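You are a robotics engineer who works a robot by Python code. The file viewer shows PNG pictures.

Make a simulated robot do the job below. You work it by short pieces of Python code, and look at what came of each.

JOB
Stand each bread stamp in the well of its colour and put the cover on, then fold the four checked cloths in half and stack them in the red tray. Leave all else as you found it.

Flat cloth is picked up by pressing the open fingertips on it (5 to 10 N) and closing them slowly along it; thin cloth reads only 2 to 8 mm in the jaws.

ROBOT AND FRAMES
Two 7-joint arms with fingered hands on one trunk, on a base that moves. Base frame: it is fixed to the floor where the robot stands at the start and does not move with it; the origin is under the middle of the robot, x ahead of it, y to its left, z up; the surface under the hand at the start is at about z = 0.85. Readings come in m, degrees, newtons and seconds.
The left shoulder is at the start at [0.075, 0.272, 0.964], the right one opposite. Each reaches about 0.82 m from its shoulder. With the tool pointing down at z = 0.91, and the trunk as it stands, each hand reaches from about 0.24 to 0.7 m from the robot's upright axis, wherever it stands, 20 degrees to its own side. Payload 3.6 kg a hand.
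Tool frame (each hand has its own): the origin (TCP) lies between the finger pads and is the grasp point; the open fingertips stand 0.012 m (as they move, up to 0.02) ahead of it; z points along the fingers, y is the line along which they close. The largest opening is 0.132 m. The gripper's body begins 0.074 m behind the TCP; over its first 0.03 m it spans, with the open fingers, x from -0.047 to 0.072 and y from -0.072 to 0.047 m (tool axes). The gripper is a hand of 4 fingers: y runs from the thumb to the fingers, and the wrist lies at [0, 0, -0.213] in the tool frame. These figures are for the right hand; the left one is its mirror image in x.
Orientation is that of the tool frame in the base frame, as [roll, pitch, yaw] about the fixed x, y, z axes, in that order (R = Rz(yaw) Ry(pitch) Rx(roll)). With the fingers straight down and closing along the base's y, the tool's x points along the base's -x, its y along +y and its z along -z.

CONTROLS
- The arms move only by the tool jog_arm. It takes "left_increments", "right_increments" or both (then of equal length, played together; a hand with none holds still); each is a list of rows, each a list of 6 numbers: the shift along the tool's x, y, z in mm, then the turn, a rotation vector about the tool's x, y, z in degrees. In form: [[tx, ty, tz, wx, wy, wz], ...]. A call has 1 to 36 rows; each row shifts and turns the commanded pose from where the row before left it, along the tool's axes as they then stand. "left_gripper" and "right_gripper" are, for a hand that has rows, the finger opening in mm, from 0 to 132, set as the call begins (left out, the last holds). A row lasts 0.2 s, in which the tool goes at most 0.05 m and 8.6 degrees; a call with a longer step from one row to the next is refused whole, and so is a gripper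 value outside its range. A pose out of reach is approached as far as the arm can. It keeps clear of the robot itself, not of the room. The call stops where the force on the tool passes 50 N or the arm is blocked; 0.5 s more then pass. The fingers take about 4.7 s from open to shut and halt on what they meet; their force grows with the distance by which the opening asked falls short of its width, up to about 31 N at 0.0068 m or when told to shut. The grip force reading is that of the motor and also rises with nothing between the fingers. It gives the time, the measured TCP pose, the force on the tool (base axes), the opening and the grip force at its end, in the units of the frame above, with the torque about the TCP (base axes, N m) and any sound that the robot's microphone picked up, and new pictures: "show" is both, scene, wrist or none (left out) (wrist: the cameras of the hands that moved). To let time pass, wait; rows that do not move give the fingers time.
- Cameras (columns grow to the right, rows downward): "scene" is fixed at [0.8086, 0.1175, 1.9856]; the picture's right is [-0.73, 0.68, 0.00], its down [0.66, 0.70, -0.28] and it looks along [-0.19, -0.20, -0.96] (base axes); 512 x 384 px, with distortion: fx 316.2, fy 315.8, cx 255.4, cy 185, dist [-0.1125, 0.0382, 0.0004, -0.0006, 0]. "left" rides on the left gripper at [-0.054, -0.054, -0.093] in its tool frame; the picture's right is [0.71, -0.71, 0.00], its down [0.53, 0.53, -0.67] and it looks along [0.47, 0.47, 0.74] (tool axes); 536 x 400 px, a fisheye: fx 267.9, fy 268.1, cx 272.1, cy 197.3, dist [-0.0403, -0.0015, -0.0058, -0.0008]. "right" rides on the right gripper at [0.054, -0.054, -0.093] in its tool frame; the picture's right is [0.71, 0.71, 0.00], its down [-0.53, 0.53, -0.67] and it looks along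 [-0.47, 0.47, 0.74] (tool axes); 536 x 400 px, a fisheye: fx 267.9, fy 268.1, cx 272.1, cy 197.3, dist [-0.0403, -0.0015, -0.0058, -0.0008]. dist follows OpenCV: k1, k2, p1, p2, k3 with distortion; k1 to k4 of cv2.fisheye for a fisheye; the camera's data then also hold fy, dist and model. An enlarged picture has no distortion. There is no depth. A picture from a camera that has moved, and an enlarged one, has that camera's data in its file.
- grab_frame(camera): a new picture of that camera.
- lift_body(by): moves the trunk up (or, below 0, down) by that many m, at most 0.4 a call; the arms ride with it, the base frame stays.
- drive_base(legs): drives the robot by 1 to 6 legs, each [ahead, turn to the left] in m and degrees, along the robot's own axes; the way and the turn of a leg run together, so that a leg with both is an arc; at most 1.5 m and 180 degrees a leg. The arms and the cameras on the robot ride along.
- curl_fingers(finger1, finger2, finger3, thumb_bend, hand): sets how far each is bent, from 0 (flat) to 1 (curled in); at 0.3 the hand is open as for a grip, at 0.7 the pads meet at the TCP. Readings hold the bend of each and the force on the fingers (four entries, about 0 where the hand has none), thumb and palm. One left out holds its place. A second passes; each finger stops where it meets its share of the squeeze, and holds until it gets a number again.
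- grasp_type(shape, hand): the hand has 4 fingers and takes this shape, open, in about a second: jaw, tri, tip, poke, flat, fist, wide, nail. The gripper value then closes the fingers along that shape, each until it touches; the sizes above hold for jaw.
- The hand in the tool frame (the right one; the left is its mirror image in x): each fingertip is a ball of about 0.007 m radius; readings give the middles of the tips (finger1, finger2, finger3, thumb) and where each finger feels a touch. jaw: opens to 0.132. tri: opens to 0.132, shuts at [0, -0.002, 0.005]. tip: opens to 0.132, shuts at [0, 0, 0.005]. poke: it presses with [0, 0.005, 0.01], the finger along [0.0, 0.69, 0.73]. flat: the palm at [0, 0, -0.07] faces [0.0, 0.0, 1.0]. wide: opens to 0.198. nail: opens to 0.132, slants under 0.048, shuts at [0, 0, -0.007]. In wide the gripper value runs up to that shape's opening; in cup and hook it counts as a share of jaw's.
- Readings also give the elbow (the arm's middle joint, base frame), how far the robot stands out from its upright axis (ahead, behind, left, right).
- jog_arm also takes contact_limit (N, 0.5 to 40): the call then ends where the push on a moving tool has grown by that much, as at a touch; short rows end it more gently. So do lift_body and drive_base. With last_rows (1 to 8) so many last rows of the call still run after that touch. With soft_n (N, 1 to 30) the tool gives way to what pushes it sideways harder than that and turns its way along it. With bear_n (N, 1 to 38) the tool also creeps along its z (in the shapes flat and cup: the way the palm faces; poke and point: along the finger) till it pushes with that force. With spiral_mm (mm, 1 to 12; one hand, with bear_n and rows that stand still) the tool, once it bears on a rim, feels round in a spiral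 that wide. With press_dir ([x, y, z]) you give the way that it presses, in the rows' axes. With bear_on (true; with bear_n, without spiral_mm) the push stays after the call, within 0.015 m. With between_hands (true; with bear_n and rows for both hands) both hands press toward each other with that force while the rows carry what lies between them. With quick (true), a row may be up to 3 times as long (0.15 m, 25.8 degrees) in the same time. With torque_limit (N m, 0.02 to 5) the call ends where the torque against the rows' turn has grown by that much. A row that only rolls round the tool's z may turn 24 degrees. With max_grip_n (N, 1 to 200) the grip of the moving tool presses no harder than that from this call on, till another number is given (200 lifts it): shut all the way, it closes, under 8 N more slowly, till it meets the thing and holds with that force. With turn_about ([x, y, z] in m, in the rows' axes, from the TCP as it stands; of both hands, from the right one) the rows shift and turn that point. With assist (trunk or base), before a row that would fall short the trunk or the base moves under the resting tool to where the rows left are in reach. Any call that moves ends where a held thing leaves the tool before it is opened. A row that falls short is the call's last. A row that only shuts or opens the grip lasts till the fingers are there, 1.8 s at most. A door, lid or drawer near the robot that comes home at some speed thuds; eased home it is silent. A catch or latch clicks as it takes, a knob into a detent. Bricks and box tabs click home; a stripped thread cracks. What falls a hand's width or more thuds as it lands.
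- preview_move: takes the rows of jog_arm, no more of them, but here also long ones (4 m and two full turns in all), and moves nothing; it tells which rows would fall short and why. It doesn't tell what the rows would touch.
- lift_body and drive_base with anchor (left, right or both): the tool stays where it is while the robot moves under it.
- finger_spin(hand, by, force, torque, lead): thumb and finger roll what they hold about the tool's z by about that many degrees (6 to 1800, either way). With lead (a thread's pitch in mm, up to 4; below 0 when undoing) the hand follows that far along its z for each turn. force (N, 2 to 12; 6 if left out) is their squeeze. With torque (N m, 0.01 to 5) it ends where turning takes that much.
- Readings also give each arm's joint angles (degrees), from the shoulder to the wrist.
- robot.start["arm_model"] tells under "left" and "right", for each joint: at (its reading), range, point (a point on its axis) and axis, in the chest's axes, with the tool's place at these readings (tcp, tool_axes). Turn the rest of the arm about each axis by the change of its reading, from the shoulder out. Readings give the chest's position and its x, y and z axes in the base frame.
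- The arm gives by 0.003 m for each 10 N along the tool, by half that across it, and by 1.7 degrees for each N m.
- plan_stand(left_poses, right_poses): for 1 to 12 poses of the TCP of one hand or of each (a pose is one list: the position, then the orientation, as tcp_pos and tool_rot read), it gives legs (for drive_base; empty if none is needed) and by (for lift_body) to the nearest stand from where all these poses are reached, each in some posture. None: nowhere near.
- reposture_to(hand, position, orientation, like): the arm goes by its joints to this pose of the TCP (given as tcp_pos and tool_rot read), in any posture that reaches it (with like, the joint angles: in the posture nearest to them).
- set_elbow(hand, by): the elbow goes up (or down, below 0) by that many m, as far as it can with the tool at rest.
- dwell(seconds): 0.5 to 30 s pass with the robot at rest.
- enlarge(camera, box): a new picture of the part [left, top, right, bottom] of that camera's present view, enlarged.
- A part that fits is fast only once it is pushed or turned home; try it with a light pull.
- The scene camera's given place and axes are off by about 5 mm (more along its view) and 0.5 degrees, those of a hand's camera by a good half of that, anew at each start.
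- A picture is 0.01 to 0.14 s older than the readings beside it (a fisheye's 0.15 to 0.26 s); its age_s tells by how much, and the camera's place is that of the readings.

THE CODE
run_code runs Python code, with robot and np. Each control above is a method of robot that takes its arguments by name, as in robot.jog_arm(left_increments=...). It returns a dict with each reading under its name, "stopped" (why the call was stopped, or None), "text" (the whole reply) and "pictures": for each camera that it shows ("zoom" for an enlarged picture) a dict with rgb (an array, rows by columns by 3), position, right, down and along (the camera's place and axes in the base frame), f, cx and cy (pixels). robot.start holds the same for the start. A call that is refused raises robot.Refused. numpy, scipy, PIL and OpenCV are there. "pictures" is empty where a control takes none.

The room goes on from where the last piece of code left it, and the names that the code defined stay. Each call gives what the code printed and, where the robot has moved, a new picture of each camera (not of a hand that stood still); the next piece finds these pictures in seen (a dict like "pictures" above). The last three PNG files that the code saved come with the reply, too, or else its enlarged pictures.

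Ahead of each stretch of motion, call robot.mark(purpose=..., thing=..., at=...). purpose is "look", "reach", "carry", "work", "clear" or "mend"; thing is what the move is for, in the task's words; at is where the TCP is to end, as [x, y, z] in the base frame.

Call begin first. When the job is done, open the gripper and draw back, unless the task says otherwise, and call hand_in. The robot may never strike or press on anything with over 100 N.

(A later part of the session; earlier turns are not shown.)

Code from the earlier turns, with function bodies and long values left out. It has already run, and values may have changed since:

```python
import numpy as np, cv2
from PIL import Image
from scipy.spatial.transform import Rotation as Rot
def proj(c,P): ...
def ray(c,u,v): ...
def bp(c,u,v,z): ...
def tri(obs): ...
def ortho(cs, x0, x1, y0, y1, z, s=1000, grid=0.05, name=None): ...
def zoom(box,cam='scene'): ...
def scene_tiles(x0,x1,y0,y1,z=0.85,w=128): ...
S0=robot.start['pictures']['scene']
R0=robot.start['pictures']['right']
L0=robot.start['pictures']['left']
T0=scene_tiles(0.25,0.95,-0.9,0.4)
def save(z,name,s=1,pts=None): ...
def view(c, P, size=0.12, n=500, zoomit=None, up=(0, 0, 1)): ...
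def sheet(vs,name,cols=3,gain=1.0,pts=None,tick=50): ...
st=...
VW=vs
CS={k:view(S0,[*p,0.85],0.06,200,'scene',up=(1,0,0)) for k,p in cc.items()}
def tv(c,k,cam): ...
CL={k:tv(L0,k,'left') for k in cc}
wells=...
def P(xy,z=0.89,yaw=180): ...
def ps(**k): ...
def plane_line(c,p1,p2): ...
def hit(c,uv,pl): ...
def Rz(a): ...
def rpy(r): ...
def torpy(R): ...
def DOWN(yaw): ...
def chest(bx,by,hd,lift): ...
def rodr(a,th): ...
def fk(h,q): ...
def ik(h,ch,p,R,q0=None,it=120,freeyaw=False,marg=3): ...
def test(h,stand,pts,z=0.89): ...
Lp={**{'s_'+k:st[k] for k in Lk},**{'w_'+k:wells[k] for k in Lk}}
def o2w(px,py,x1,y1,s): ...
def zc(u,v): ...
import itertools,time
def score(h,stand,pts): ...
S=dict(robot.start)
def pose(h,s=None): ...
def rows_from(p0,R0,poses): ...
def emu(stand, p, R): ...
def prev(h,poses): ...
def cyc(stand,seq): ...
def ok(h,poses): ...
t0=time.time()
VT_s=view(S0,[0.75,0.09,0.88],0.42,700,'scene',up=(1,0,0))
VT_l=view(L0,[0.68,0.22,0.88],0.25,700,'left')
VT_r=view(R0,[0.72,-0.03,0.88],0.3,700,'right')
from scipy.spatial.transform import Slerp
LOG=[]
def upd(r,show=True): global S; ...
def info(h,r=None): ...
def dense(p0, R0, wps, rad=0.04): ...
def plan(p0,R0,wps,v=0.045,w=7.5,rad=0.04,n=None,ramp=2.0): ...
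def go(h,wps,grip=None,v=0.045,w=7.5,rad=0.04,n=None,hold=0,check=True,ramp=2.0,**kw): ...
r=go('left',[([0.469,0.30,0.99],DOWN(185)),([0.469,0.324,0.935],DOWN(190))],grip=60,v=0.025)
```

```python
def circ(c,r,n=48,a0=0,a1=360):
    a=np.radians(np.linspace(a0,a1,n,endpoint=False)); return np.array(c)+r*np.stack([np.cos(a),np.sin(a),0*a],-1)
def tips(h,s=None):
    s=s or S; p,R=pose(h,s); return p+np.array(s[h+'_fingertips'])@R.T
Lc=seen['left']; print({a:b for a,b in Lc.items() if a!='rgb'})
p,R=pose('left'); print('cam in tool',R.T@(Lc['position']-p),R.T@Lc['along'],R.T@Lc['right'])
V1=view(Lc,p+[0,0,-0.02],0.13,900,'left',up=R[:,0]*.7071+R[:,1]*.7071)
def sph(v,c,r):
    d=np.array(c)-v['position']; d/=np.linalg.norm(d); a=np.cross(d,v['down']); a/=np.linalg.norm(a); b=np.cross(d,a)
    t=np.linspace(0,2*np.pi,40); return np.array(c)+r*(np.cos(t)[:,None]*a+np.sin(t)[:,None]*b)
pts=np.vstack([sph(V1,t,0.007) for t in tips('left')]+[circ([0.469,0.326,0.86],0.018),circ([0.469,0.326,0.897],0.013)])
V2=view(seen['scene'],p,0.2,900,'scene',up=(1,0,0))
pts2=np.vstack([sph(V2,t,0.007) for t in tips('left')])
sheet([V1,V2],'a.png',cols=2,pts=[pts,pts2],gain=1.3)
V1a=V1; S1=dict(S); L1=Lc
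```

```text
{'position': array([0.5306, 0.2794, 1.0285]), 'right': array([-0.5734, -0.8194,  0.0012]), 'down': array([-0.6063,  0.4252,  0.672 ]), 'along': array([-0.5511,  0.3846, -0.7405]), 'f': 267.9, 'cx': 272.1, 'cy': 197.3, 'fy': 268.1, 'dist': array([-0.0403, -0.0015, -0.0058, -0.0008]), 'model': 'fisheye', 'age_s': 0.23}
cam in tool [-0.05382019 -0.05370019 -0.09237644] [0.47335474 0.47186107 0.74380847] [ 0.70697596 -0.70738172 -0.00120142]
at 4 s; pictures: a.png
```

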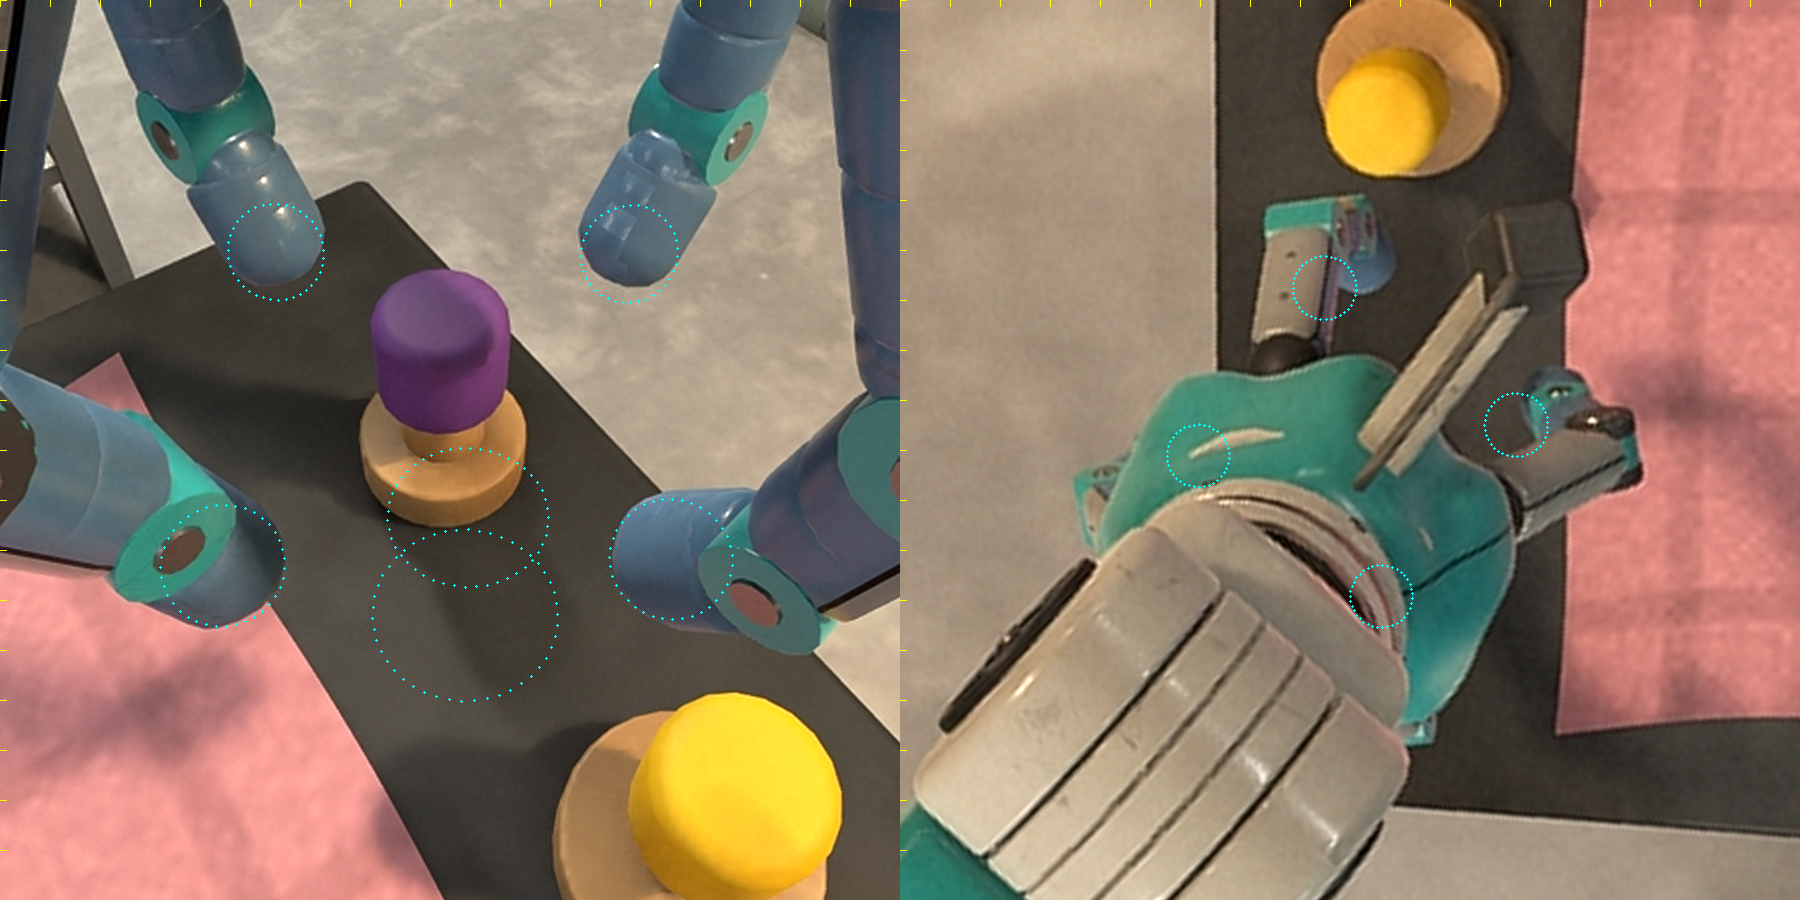

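```python
for z in (0.84,0.85,0.86,0.87,0.88):
    print(z,'purple disc',bp(V1,443,440,z).round(4),'top',bp(V1,440,318,z+0.038).round(4),'yellow top',bp(V1,745,795,z+0.038).round(4),'cloth corner',bp(V1,119,353,z-0.01).round(4),'table corner',bp(V1,362,181,z-0.01).round(4))
print(tri([(V1,119,353),(CS['pk_nl'],98,101)]))
print(tri([(V1,119,353),(CL['pk_nl'],66,104)]))
print(tri([(V1,440,318),(VW[4],202,113)]))
_=ortho(L1,0.33,0.6,0.15,0.42,0.85,s=2500,name='a.png')
_=ortho(L0,0.33,0.6,0.15,0.42,0.85,s=2500,name='b.png')
print(V1['position'],V1['along'],V1['f'])
```

```text
0.84 purple disc [0.4219 0.3534 0.84  ] top [0.4172 0.3562 0.878 ] yellow top [0.5258 0.3386 0.878 ] cloth corner [0.3409 0.301  0.83  ] table corner [0.3188 0.3936 0.83  ]
0.85 purple disc [0.4276 0.3495 0.85  ] top [0.4247 0.3511 0.888 ] yellow top [0.5261 0.3346 0.888 ] cloth corner [0.3504 0.2999 0.84  ] table corner [0.3294 0.3878 0.84  ]
0.86 purple disc [0.4334 0.3456 0.86  ] top [0.4323 0.346  0.898 ] yellow top [0.5264 0.3307 0.898 ] cloth corner [0.36   0.2988 0.85  ] table corner [0.3401 0.3821 0.85  ]
0.87 purple disc [0.4392 0.3416 0.87  ] top [0.4398 0.3409 0.908 ] yellow top [0.5268 0.3268 0.908 ] cloth corner [0.3695 0.2977 0.86  ] table corner [0.3508 0.3763 0.86  ]
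0.88 purple disc [0.4449 0.3377 0.88  ] top [0.4473 0.3358 0.918 ] yellow top [0.5271 0.3228 0.918 ] cloth corner [0.3791 0.2966 0.87  ] table corner [0.3614 0.3706 0.87  ]
(array([0.37560823, 0.29217445, 0.86508844]), array([0.005, 0.005]))
(array([0.36818128, 0.29760623, 0.85675262]), array([0.0013, 0.0013]))
(array([0.46312617, 0.3260535 , 0.92117962]), array([0.0116, 0.0116]))
[0.5306 0.2794 1.0285] [-0.46230931  0.32295291 -0.82581567] 938.9318273076915
at 4 s; pictures: a.png, b.png
```

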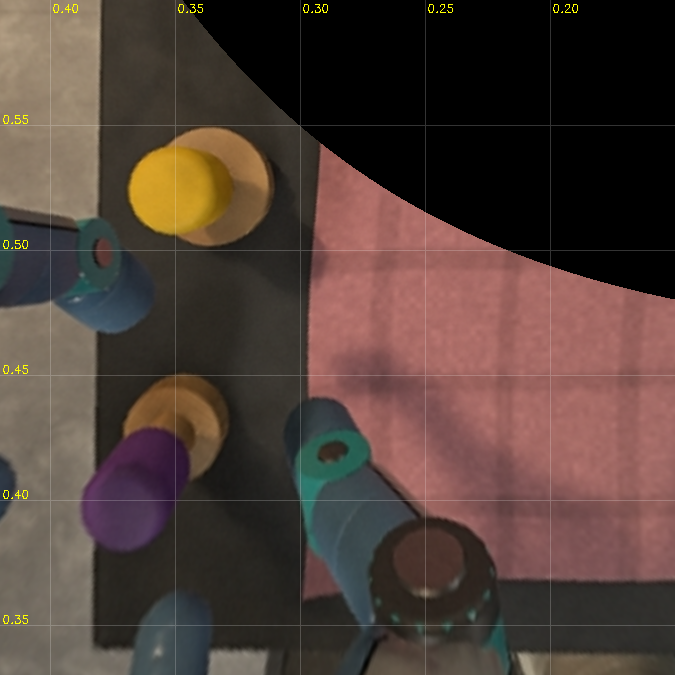

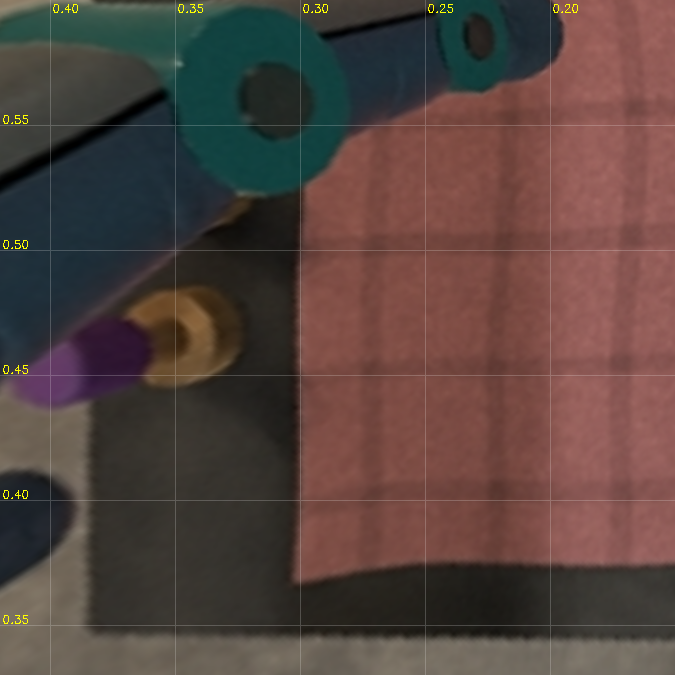

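```python
from scipy.optimize import least_squares
from scipy.ndimage import map_coordinates, gaussian_filter
from scipy.spatial import ConvexHull
SH=dict(td=0.010,k0=0.026,k1=0.048,rk=0.013,fil=0.003)
RD=dict(pink=.024,red=.024,yellow=.022,orange=.022,green=.020,white=.020,purple=.018,blue=.018)
def stamp_pts(b,rd,sh=None,R=None):
    sh=sh or SH; R=np.eye(3) if R is None else R; f=sh['fil']; K=[]
    for a in np.radians([0,30,60,90]):
        K.append(circ([0,0,sh['k1']-f+f*np.sin(a)],sh['rk']-f+f*np.cos(a),64)); K.append(circ([0,0,sh['k0']+f-f*np.sin(a)],sh['rk']-f+f*np.cos(a),64))
    D=[circ([0,0,0.0005],rd,64),circ([0,0,sh['td']-0.0005],rd,64)]
    return np.vstack(K)@R.T+b,np.vstack(D)@R.T+b
def hull(uv):
    return uv[ConvexHull(uv).vertices]
def resample(poly,step=6):
    P=np.vstack([poly,poly[:1]]); s=np.r_[0,np.cumsum(np.linalg.norm(np.diff(P,axis=0),axis=1))]
    t=np.arange(0,s[-1],step); Q=np.stack([np.interp(t,s,P[:,0]),np.interp(t,s,P[:,1])],-1)
    T=np.roll(Q,-1,0)-np.roll(Q,1,0); T/=np.linalg.norm(T,axis=1)[:,None]; N=np.stack([T[:,1],-T[:,0]],-1)
    if ((Q-Q.mean(0))*N).sum()<0: N=-N
    return Q,N
def sdist(poly,pts):
    # signed distance to a convex polygon (+ outside)
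    E=np.roll(poly,-1,0)-poly; N=np.stack([E[:,1],-E[:,0]],-1); N/=np.linalg.norm(N,axis=1)[:,None]+1e-12
    if ((poly-poly.mean(0))*N).sum()<0: N=-N
    return (pts@N.T-(poly*N).sum(1)).max(1)
def feat(v):
    if 'lab' not in v:
        im=np.log(v['rgb'].astype(np.float32)+12); g=im.mean(2,keepdims=True)
        v['lab']=gaussian_filter(np.concatenate([(im-g)*2.0,g*0.8],2),(1.2,1.2,0))
    return v['lab']
def edges(v,Q,N,rng,thr=0.02):
    F=feat(v); t=np.arange(-rng,rng+.1,0.5); X=Q[:,None,:]+t[None,:,None]*N[:,None,:]
    G=np.stack([map_coordinates(F[...,k],[X[...,1],X[...,0]],order=1,mode='nearest') for k in range(4)],-1)
    D=np.linalg.norm(np.gradient(G,0.5,axis=1),axis=2); Dw=D*np.exp(-0.5*(t/(rng*0.9))**2)
    j=Dw.argmax(1); i=np.arange(len(Q)); h,w=F.shape[:2]
    good=(D[i,j]>thr)&(j>0)&(j<len(t)-1)&(Q[:,0]>3)&(Q[:,1]>3)&(Q[:,0]<w-3)&(Q[:,1]<h-3)
    return X[i,j][good]
def finger_mask(v,h,s=None):
    s=s or S; p,R=pose(h,s); m=np.zeros(v['rgb'].shape[:2],np.uint8)
    for t in np.array(s[h+'_fingertips']):
        u=np.r_[t[:2]/np.linalg.norm(t[:2]),0]
        chain=[(t,0.0085),(t+u*0.013-[0,0,0.015],0.012),(t+u*0.022-[0,0,0.04],0.013)]
        for (a,ra),(b,rb) in zip(chain[:-1],chain[1:]):
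            uv=proj(v,np.vstack([sph(v,p+R@a,ra),sph(v,p+R@b,rb)]))
            cv2.fillConvexPoly(m,np.clip(hull(uv),-3000,3000).astype(np.int32),1)
    return m
def unmasked(Q,m):
    if m is None: return np.ones(len(Q),bool)
    h,w=m.shape; i=np.clip(Q[:,1].astype(int),0,h-1); j=np.clip(Q[:,0].astype(int),0,w-1); return m[i,j]==0
def fit_stamp(v,b0,rd,mask=None,free=(),fixz=False,rngs=(25,14,8,5,4),R0=None,tilt=False):
    sh=dict(SH); R0=np.eye(3) if R0 is None else R0
    def unpack(x):
        s=dict(sh); r=rd
        for i,k in enumerate(free):
            if k=='rd': r=x[5+i]
            else: s[k]=x[5+i]
        b=np.array([x[0],x[1],b0[2] if fixz else x[2]])
        return b,r,s,(Rot.from_rotvec([x[3]*30,x[4]*30,0]).as_matrix()@R0 if tilt else R0)
    x=np.r_[b0,0,0,[rd if k=='rd' else sh[k] for k in free]]
    def sil(x):
        b,r,s,R=unpack(x); K,D=stamp_pts(b,r,s,R); return hull(proj(v,K)),hull(proj(v,D))
    for rng in rngs:
        hk,hd=sil(x); Q,N=resample(hk); o=unmasked(Q,mask); ek=edges(v,Q[o],N[o],rng)
        Q,N=resample(hd); o=unmasked(Q,mask)&(sdist(hk,Q)>rng); ed=edges(v,Q[o],N[o],rng)
        def res(x):
            hk,hd=sil(x); return np.r_[sdist(hk,ek),sdist(hd,ed),x[3]*100,x[4]*100]
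        sol=least_squares(res,x,loss='cauchy',f_scale=max(1,rng/5),x_scale=1e-3,diff_step=None,max_nfev=30); x=sol.x
    b,r,s,R=unpack(x); hk,hd=sil(x)
    return dict(b=b,rd=r,sh=s,R=R,err=float(np.median(abs(sol.fun))),n=(len(ek),len(ed)),polys=[hk,hd],pts=np.vstack([ek,ed]))
def draw(v,fits,gain=1.3,mask=None):
    im=np.clip(v['rgb'].astype(float)*gain,0,255).astype(np.uint8).copy()
    if mask is not None:
        cs,_=cv2.findContours(mask,cv2.RETR_EXTERNAL,cv2.CHAIN_APPROX_SIMPLE); cv2.drawContours(im,cs,-1,(90,90,90),1)
    for f in fits:
        for P_ in f['polys']: cv2.polylines(im,[(np.clip(P_,-2000,2000)*16).astype(np.int32)],True,(0,255,255),1,cv2.LINE_AA,4)
        for u,w in f['pts']: cv2.circle(im,(int(round(u)),int(round(w))),1,(255,0,0),-1)
    return dict(rgb=im)
def tview(h,c,P,size,n=600):
    p,R=pose(h); d=np.array(P)-c['position']; d[2]=0
    return view(c,P,size,n,h,up=(0,0,1) if np.linalg.norm(d)>0.04 else tuple(p-c['position']))
Vp=tview('left',L1,[0.436,0.343,0.88],0.08)
f=fit_stamp(Vp,np.array([0.436,0.344,0.854]),0.018,free=('rd','td','k0','k1'))
print({k:v for k,v in f.items() if k not in('polys','pts','R')})
Vy=tview('left',L1,[0.526,0.329,0.88],0.08)
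f2=fit_stamp(Vy,np.array([0.5265,0.329,0.854]),0.022,free=('rd',))
print({k:v for k,v in f2.items() if k not in('polys','pts','R')})
f3=fit_stamp(VW[0],np.array([0.7035,-0.459,0.849]),0.022,free=('rd','td','k0','k1'),fixz=True,rngs=(12,8,5,4))
print({k:v for k,v in f3.items() if k not in('polys','pts','R')})
sheet([draw(Vp,[f]),draw(Vy,[f2]),dict(rgb=cv2.resize(draw(VW[0],[f3])['rgb'],(600,600)))],'a.png')
```

```text
{'b': array([0.43336099, 0.34528771, 0.85329982]), 'rd': np.float64(0.018006558296124516), 'sh': {'td': np.float64(0.0111543783473211), 'k0': np.float64(0.02582817881751701), 'k1': np.float64(0.04772531397584507), 'rk': 0.013, 'fil': 0.003}, 'err': 0.4539573750025312, 'n': (123, 95)}
{'b': array([0.52539036, 0.33176023, 0.85256667]), 'rd': np.float64(0.022129546026135826), 'sh': {'td': 0.01, 'k0': 0.026, 'k1': 0.048, 'rk': 0.013, 'fil': 0.003}, 'err': 0.4946242556636662, 'n': (121, 114)}
{'b': array([ 0.70248952, -0.45896739,  0.849     ]), 'rd': np.float64(0.022337258054090765), 'sh': {'td': np.float64(0.012127022269978667), 'k0': np.float64(0.02657302221258133), 'k1': np.float64(0.049596923122569185), 'rk': 0.013, 'fil': 0.003}, 'err': 0.05711863714908105, 'n': (66, 68)}
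at 4 s; pictures: a.png
```

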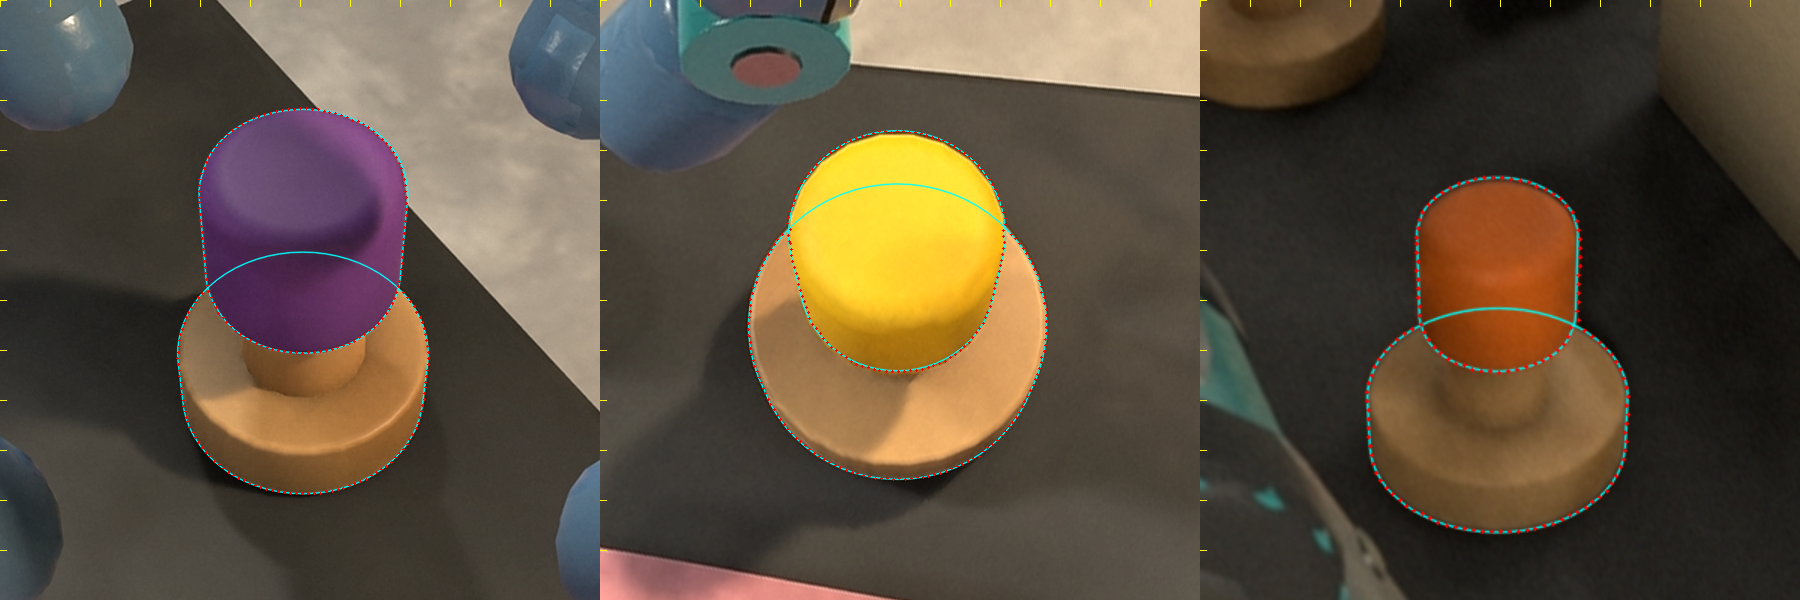

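```python
SH['td']=0.011
b=f['b']
robot.mark(purpose='reach',thing='purple bread stamp',at=[b[0],b[1],0.895])
r=go('left',[([b[0],b[1],0.932],DOWN(190)),([b[0],b[1],0.895],DOWN(190))],grip=50,v=0.022,rad=0.015,ramp=1.5)
def stamp_in_tool(h,rd,c=None,tilt=False,b0=(0,0,0.0425),size=0.09):
    c=c or robot.grab_frame(camera=h)['pictures'][h]
    p,R=pose(h); bw=p+R@np.array(b0)
    v=tview(h,c,bw+[0,0,0.025],size); m=finger_mask(v,h)
    f=fit_stamp(v,bw,rd,mask=m,tilt=tilt); f['tool']=R.T@(f['b']-p); f['v']=v; f['m']=m
    print('stamp base',f['b'].round(4),'in tool',(f['tool']*1000).round(1),'err',round(f['err'],2),f['n'],'up',f['R'][:,2].round(3))
    return f
fa=stamp_in_tool('left',0.018)
if np.linalg.norm(fa['tool'][:2])<0.003:
    r=upd(robot.jog_arm(left_increments=[[0]*6],left_gripper=0,max_grip_n=12)); info('left'); print(S['left_fingertips'])
    fb=stamp_in_tool('left',0.018)
    sheet([draw(fa['v'],[fa],mask=fa['m']),draw(fb['v'],[fb],mask=fb['m'])],'a.png',cols=2)
else: sheet([draw(fa['v'],[fa],mask=fa['m'])],'a.png',cols=1)
```

```text
left t 5.0 pos [0.4332, 0.3458, 0.8946] rot [-179.7, 0.0, -170.1] F [-0.2, 0.1, 0.1] w 0.0494 gf 0.0 ff [0.0, 0.0, 0.1, 0.1, 0.0, 0.1] stopped None
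stamp base [0.4336 0.345  0.8507] in tool [-0.2 -0.6 43.9] err 0.49 (114, 77) up [0. 0. 1.]
left t 6.9 pos [0.4332, 0.3457, 0.8946] rot [-179.7, 0.0, -170.1] F [-0.1, 0.2, -0.1] w 0.02 gf 12.0 ff [11.0, 11.3, 10.8, 0.0, 11.8, 0.0] stopped None
[[-0.0169, -0.0004, 0.0042], [0.0001, 0.0176, 0.005], [0.0163, 0.0008, 0.0054], [0.0006, -0.0164, 0.0053]]
stamp base [0.4327 0.3472 0.8511] in tool [ 0.3  1.8 43.5] err 0.01 (24, 47) up [0. 0. 1.]
at 7 s; pictures: scene, left, a.png
```

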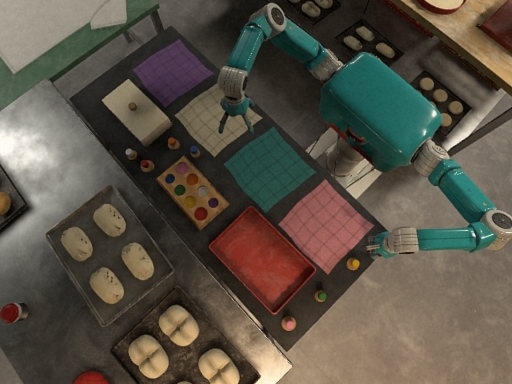

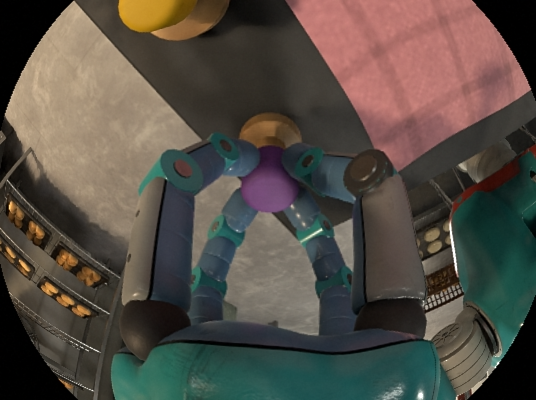

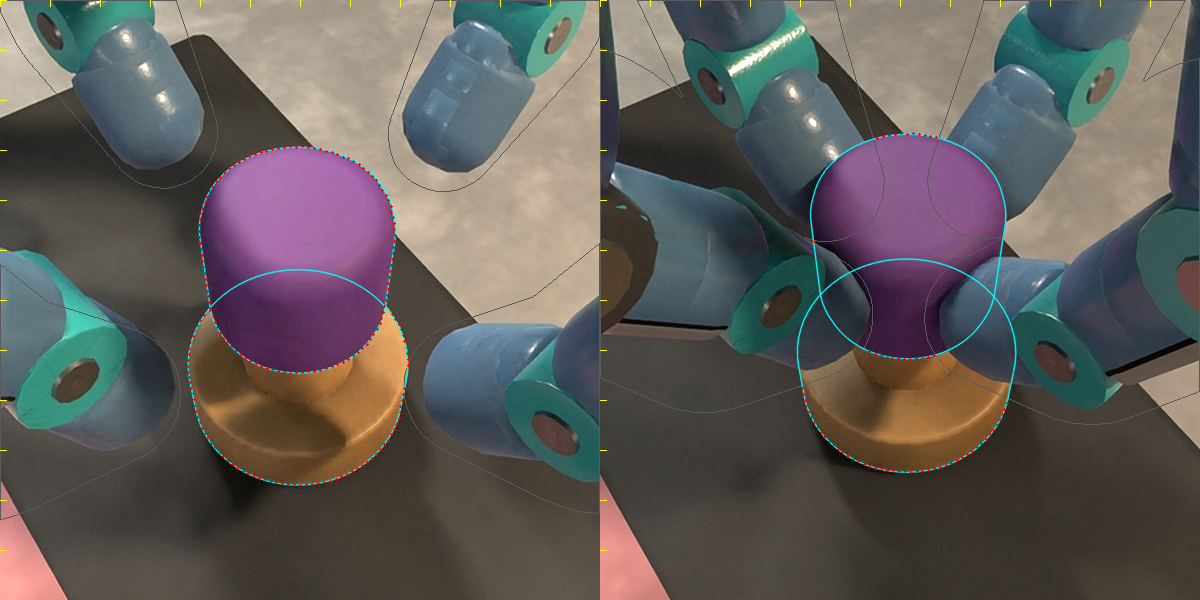

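```python
robot.mark(purpose='carry',thing='purple bread stamp',at=[0.742,-0.175,0.905])
r=upd(robot.lift_body(by=0.3)); info('left'); print(S['chest position'],S['chest axes'],S['stands out'])
r=upd(robot.drive_base(legs=[[0,-45]])); print(r['text'])
```

```text
left t 11.1 pos [0.4342, 0.3457, 1.1945] rot [-179.7, 0.3, -170.1] F [0.0, -0.2, -0.4] w 0.02 gf 12.1 ff [10.9, 11.0, 10.6, 0.1, 11.6, 0.0] stopped None
[0.0031, 0.0, 1.2344] [[1.0, 0.0, -0.0093], [0.0, 1.0, 0.0], [0.0093, 0.0, 1.0]] [0.58, 0.25, 0.59, 0.49]
t: 14.2
left_tcp_pos: [0.576, -0.0382, 1.1949]
left_tool_rot: [-179.6, 0.3, 145.0]
left_ft_force: [0.0, 0.0, -0.3]
left_wrist_torque: [0.0, 0.01, -0.01]
left_grip_width: 0.0197
left_grip_force: 12.3
left_shape: jaw
left_bend: [0.64, 0.64, 0.65, 0.64]
left_finger forces: [10.9, 10.8, 10.5, 0.0, 11.6, 0.1]
left_fingertips: [[-0.0169, -0.0004, 0.0042], [0.0001, 0.0176, 0.005], [0.0163, 0.0008, 0.0054], [0.0005, -0.0152, 0.0051]]
left_touch: [[-0.013, 0.0006, 0.0052], [0.0, 0.013, 0.0053], [0.0116, 0.0007, 0.0059], [-0.0004, -0.0119, 0.0052]]
left_joint angles: [88.7, 78.7, -63.8, 101.7, -72.5, 102.0, -34.8]
left_elbow: [0.5482, 0.244, 1.3391]
right_tcp_pos: [0.1629, -0.5426, 1.3252]
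right_tool_rot: [179.8, 0.2, 134.9]
right_ft_force: [-0.2, 0.0, -0.4]
right_wrist_torque: [0.01, -0.03, 0.01]
right_grip_width: 0.132
right_grip_force: 0.1
right_shape: jaw
right_bend: [0.3, 0.3, 0.3, 0.3]
right_finger forces: [0.0, 0.1, 0.0, 0.0, 0.0, 0.0]
right_fingertips: [[0.072, 0.0001, 0.0049], [-0.0001, 0.0716, 0.0052], [-0.0719, 0.0003, 0.0045], [-0.0001, -0.0733, 0.005]]
right_joint angles: [110.6, 60.0, -72.5, 66.2, 109.0, -115.2, -54.8]
right_elbow: [-0.087, -0.4698, 1.4071]
trunk travel left (down, up): [-0.512, 0.164]
robot x, y, heading: [0.0281, 0.0221, -44.8]
stands out: [0.58, 0.26, 0.59, 0.49]
chest position: [0.0275, 0.0226, 1.2343]
chest axes: [[0.7074, -0.7068, -0.0093], [0.7068, 0.7074, 0.0], [0.0066, -0.0065, 1.0]]
at 14 s; pictures: scene, right, left
```

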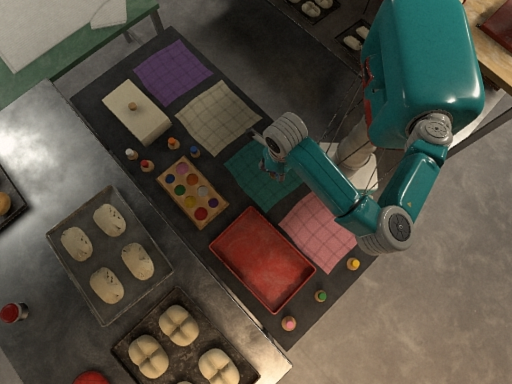

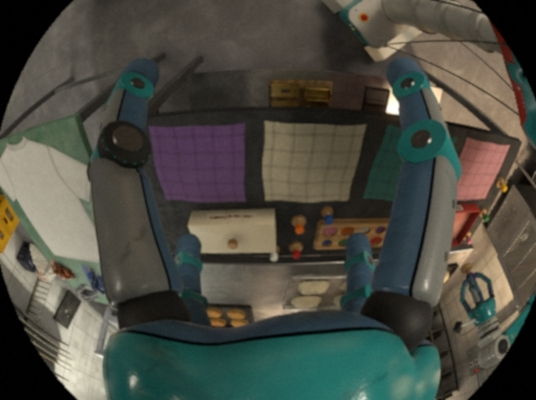

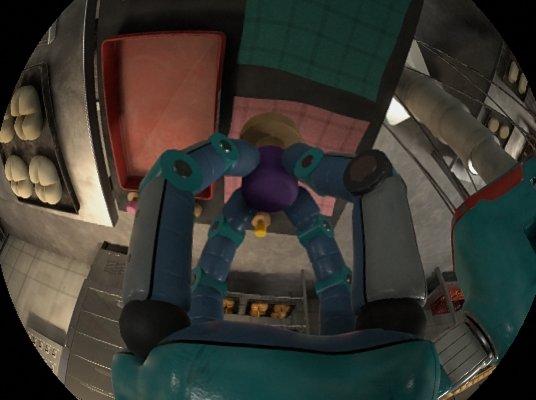

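```python
R1=seen['right']; L2=seen['left']; S2=dict(S); Sc2=seen['scene']
print(R1['position'])
Vu=view(R1,[0.35,-0.35,0.3],1.6,1100,'right',up=(1,0,0))
sheet([Vu],'a.png',cols=1,gain=1.8)
Vu2=view(R1,[0.25,-0.05,0.15],0.8,900,'right',up=(1,0,0))
Vu3=view(Sc2,[0.1,0.0,0.2],0.8,900,'scene',up=(1,0,0))
sheet([Vu2,Vu3],'b.png',cols=2,gain=1.6)
```

```text
[ 0.0852 -0.5425  1.4173]
at 14 s; pictures: a.png, b.png
```

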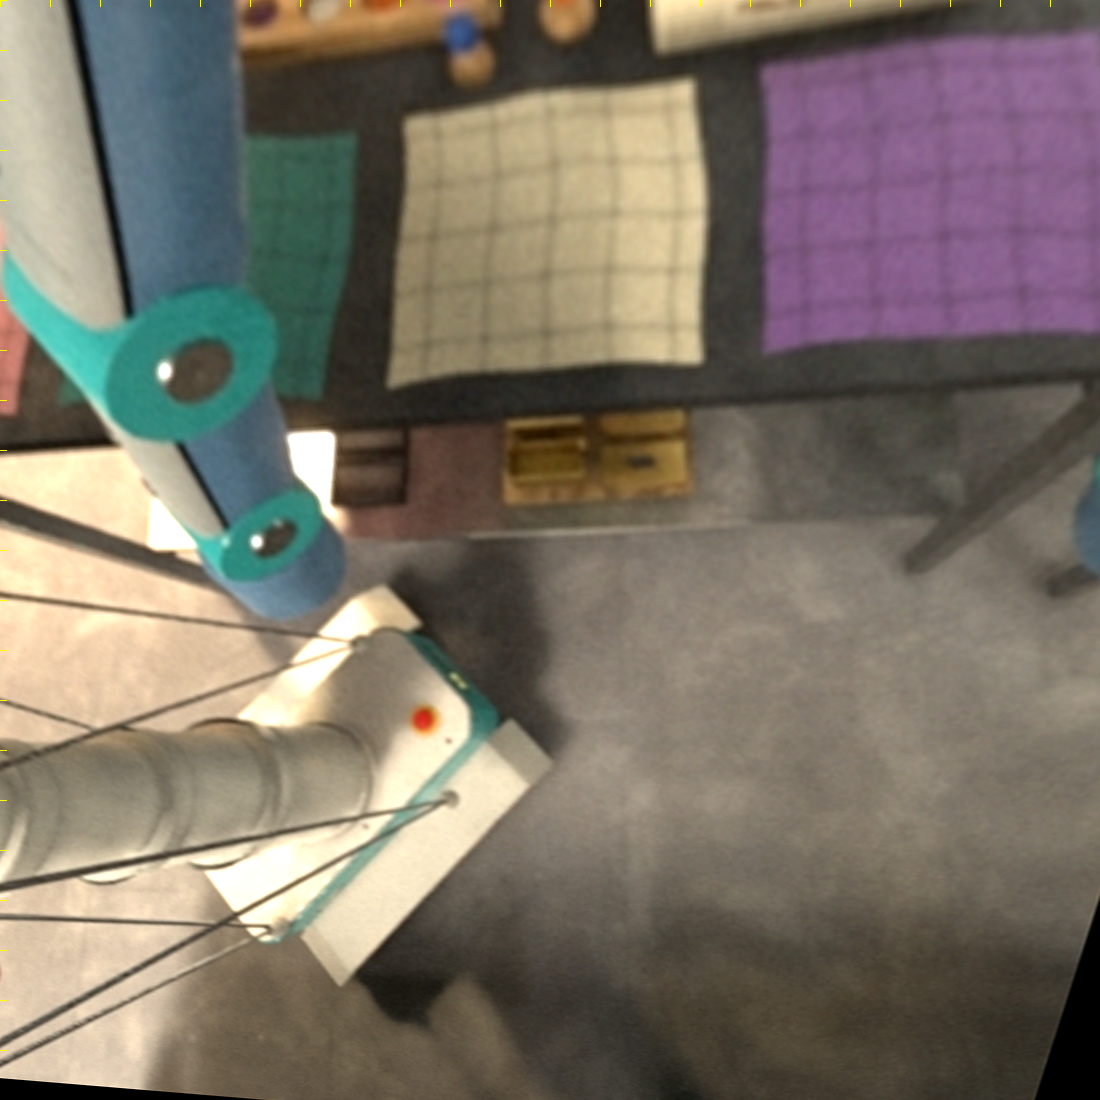

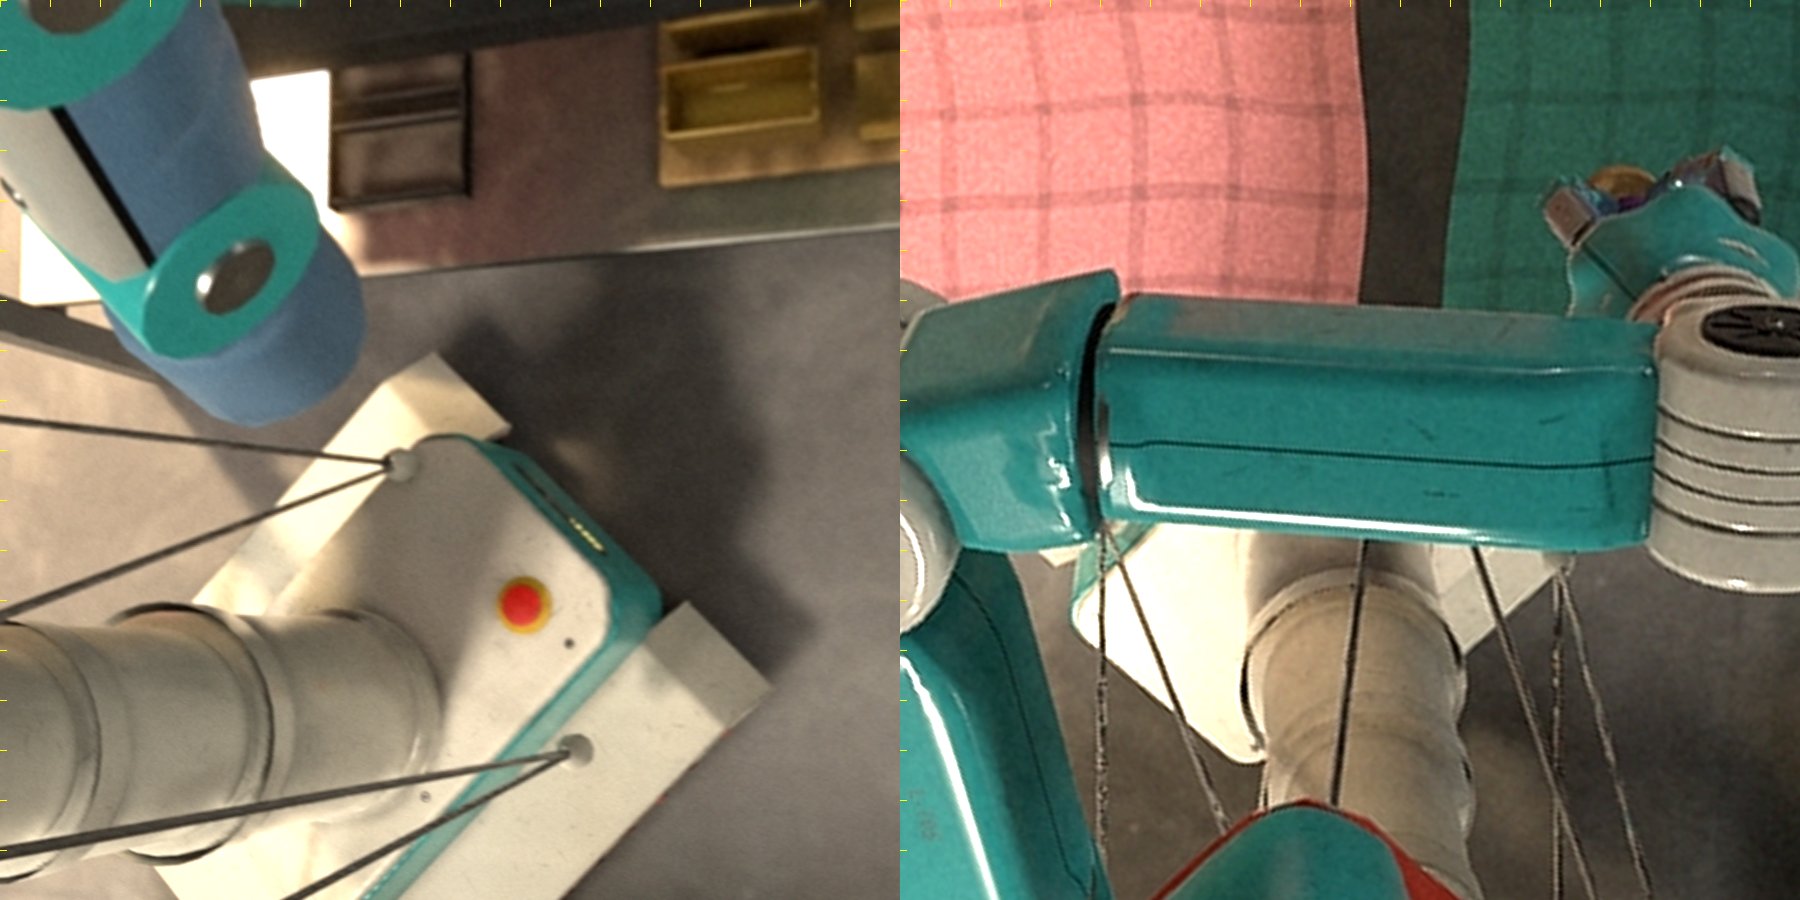

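```python
bxy=np.array(S['robot x, y, heading'][:2]); hd=S['robot x, y, heading'][2]
def rob(P): return (Rz(-hd)@(np.array(P)-np.r_[bxy,0])).round(3)
print('right leg foot',bp(Vu,915,568,0).round(3))
print('table edge',bp(Vu,700,404,0.85).round(3),bp(Vu,700,408,0.82).round(3))
for z in (0.05,0.1,0.15,0.2,0.25,0.3):
    print(z,'shelf corner',bp(Vu2,20,303,z).round(3),'edge',bp(Vu2,600,252,z).round(3),'| fender FL',rob(bp(Vu2,437,352,z)),'FR',rob(bp(Vu2,771,686,z)),'RR',rob(bp(Vu,344,986,z)))
# left leg: plane through camera & leg line, vertical
a=bp(Vu,0,514,0.4); b_=bp(Vu,200,573,0.4); print('leg dir',a.round(3),b_.round(3), [bp(Vu,200,573,z).round(3) for z in (0,0.05,0.1)])
print([bp(Vu,1090,398,z).round(3) for z in (0.5,0.6,0.7,0.8)])
Vu4=view(R1,[0.4,-0.8,0.15],0.7,800,'right',up=(1,0,0))
Vu5=view(L2,[0.2,0.0,0.4],1.2,800,'left')
sheet([Vu4,Vu5],'a.png',cols=2,gain=2.0)
```

```text
right leg foot [ 0.364 -0.928  0.   ]
table edge [ 0.327 -0.559  0.85 ] [ 0.336 -0.559  0.82 ]
0.05 shelf corner [0.446 0.491 0.05 ] edge [ 0.443 -0.163  0.05 ] | fender FL [0.249 0.219 0.05 ] FR [ 0.245 -0.227  0.05 ] RR [-0.253 -0.232  0.05 ]
0.1 shelf corner [0.433 0.454 0.1  ] edge [ 0.43  -0.176  0.1  ] | fender FL [0.256 0.197 0.1  ] FR [ 0.252 -0.232  0.1  ] RR [-0.228 -0.236  0.1  ]
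0.15 shelf corner [0.42  0.416 0.15 ] edge [ 0.417 -0.19   0.15 ] | fender FL [0.263 0.176 0.15 ] FR [ 0.259 -0.237  0.15 ] RR [-0.202 -0.241  0.15 ]
0.2 shelf corner [0.406 0.378 0.2  ] edge [ 0.404 -0.204  0.2  ] | fender FL [0.27  0.155 0.2  ] FR [ 0.266 -0.242  0.2  ] RR [-0.177 -0.246  0.2  ]
0.25 shelf corner [0.393 0.34  0.25 ] edge [ 0.391 -0.218  0.25 ] | fender FL [0.277 0.134 0.25 ] FR [ 0.273 -0.247  0.25 ] RR [-0.152 -0.25   0.25 ]
0.3 shelf corner [0.38  0.302 0.3  ] edge [ 0.378 -0.232  0.3  ] | fender FL [0.284 0.113 0.3  ] FR [ 0.281 -0.251  0.3  ] RR [-0.127 -0.255  0.3  ]
leg dir [0.416 0.483 0.4  ] [0.312 0.138 0.4  ] [array([0.401, 0.406, 0.   ]), array([0.39 , 0.372, 0.05 ]), array([0.379, 0.339, 0.1  ])]
[array([ 0.451, -0.994,  0.5  ]), array([ 0.411, -0.944,  0.6  ]), array([ 0.371, -0.895,  0.7  ]), array([ 0.332, -0.846,  0.8  ])]
at 14 s; pictures: a.png
```

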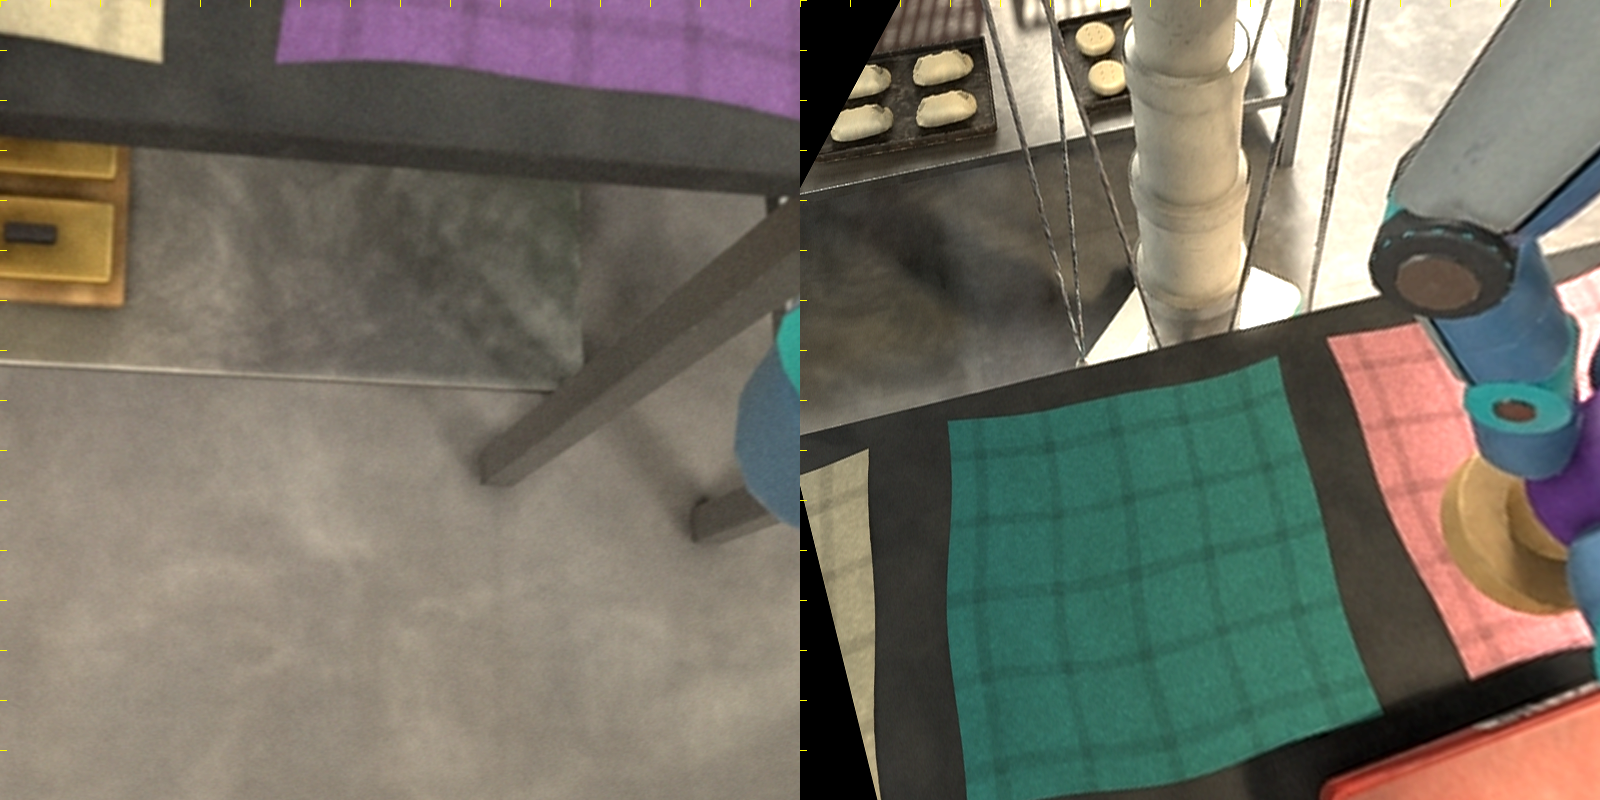

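```python
for z in (0.15,0.2,0.25,0.3): print(z,bp(Vu4,582,380,z).round(3),bp(Vu4,582,200,z).round(3))
print('leg foot',bp(Vu4,483,485,0).round(3),bp(Vu4,480,455,0).round(3))
def chest(bx,by,hd,lift):
    pitch=np.interp(lift,[0,0.3],[10.17,0.5]); x=np.interp(lift,[0,0.3],[0.039,0.0045])
    R=Rz(hd); return R@np.array([x,0,0.9343+lift])+[bx,by,0], R@Rot.from_euler('y',pitch,degrees=True).as_matrix()
A=ortho(R1,0.3,0.92,-0.9,0.38,0.85,s=1000,grid=0); B=ortho(L2,0.3,0.92,-0.9,0.38,0.85,s=1000,grid=0); T0o=ortho([S0]+T0,0.3,0.92,-0.9,0.38,0.85,s=1000,grid=0)
ed=cv2.Canny(cv2.GaussianBlur(T0o,(0,0),1.5),20,50)>0
for im in (A,B):
    im[:]=np.clip(im*1.5,0,255); im[ed]=(0,255,255)
Image.fromarray(np.vstack([A,B])).save('a.png')
for stand in [(0.075,-0.076,-60,0.3),(0.09,-0.09,-55,0.3),(0.1,-0.11,-50,0.3),(0.11,-0.13,-45,0.3)]:
    print(stand,score('left',stand,Lp))
    for yw,ys in [(135,200)]:
        seq=[(wells['purple'],0.905,yw),((0.7,0.1),0.96,(yw+ys)/2),(st['yellow'],0.95,ys),(st['yellow'],0.89,ys),((0.7,0.1),0.96,(yw+ys)/2),(wells['yellow'],0.9,yw),(st['green'],0.96,ys),(wells['green'],0.9,yw)]
        o1=ok('left',cyc(stand,seq))
        seq=[(wells['green'],0.9,yw),(st['pink'],0.96,ys),(st['pink'],0.89,ys),(wells['pink'],0.96,yw),(wells['pink'],0.89,yw)]
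        o2=ok('left',cyc(stand,seq))
        print('  ',yw,ys,o1[0] or o1[1][:150],o2[0] or o2[1][:150])
```

```text
0.15 [ 0.426 -0.968  0.15 ] [ 0.599 -0.973  0.15 ]
0.2 [ 0.413 -0.951  0.2  ] [ 0.579 -0.956  0.2  ]
0.25 [ 0.399 -0.934  0.25 ] [ 0.558 -0.939  0.25 ]
0.3 [ 0.386 -0.917  0.3  ] [ 0.538 -0.922  0.3  ]
leg foot [ 0.355 -0.914  0.   ] [ 0.385 -0.911  0.   ]
(0.075, -0.076, -60, 0.3) [0.59  0.48  0.378 0.35  0.577 0.586 0.555 0.474]
   135 200 left hand would fall short: row 4, 6, 7, 8 (row 4: joint 3 at its end (1 is at the shoulder); short by 0.028 m and 0.0 degrees; another posture of the True
(0.09, -0.09, -55, 0.3) [0.582 0.471 0.369 0.342 0.579 0.587 0.554 0.473]
   135 200 left hand would fall short: row 6, 7, 8 (row 6: joint 1, 2 at its end (1 is at the shoulder); short by 0.162 m and 15.0 degrees; another posture of th True
(0.1, -0.11, -50, 0.3) [0.583 0.472 0.37  0.342 0.581 0.589 0.556 0.475]
   135 200 True True
(0.11, -0.13, -45, 0.3) [0.587 0.475 0.372 0.344 0.583 0.591 0.559 0.479]
   135 200 True True
at 14 s; pictures: scene, a.png
```

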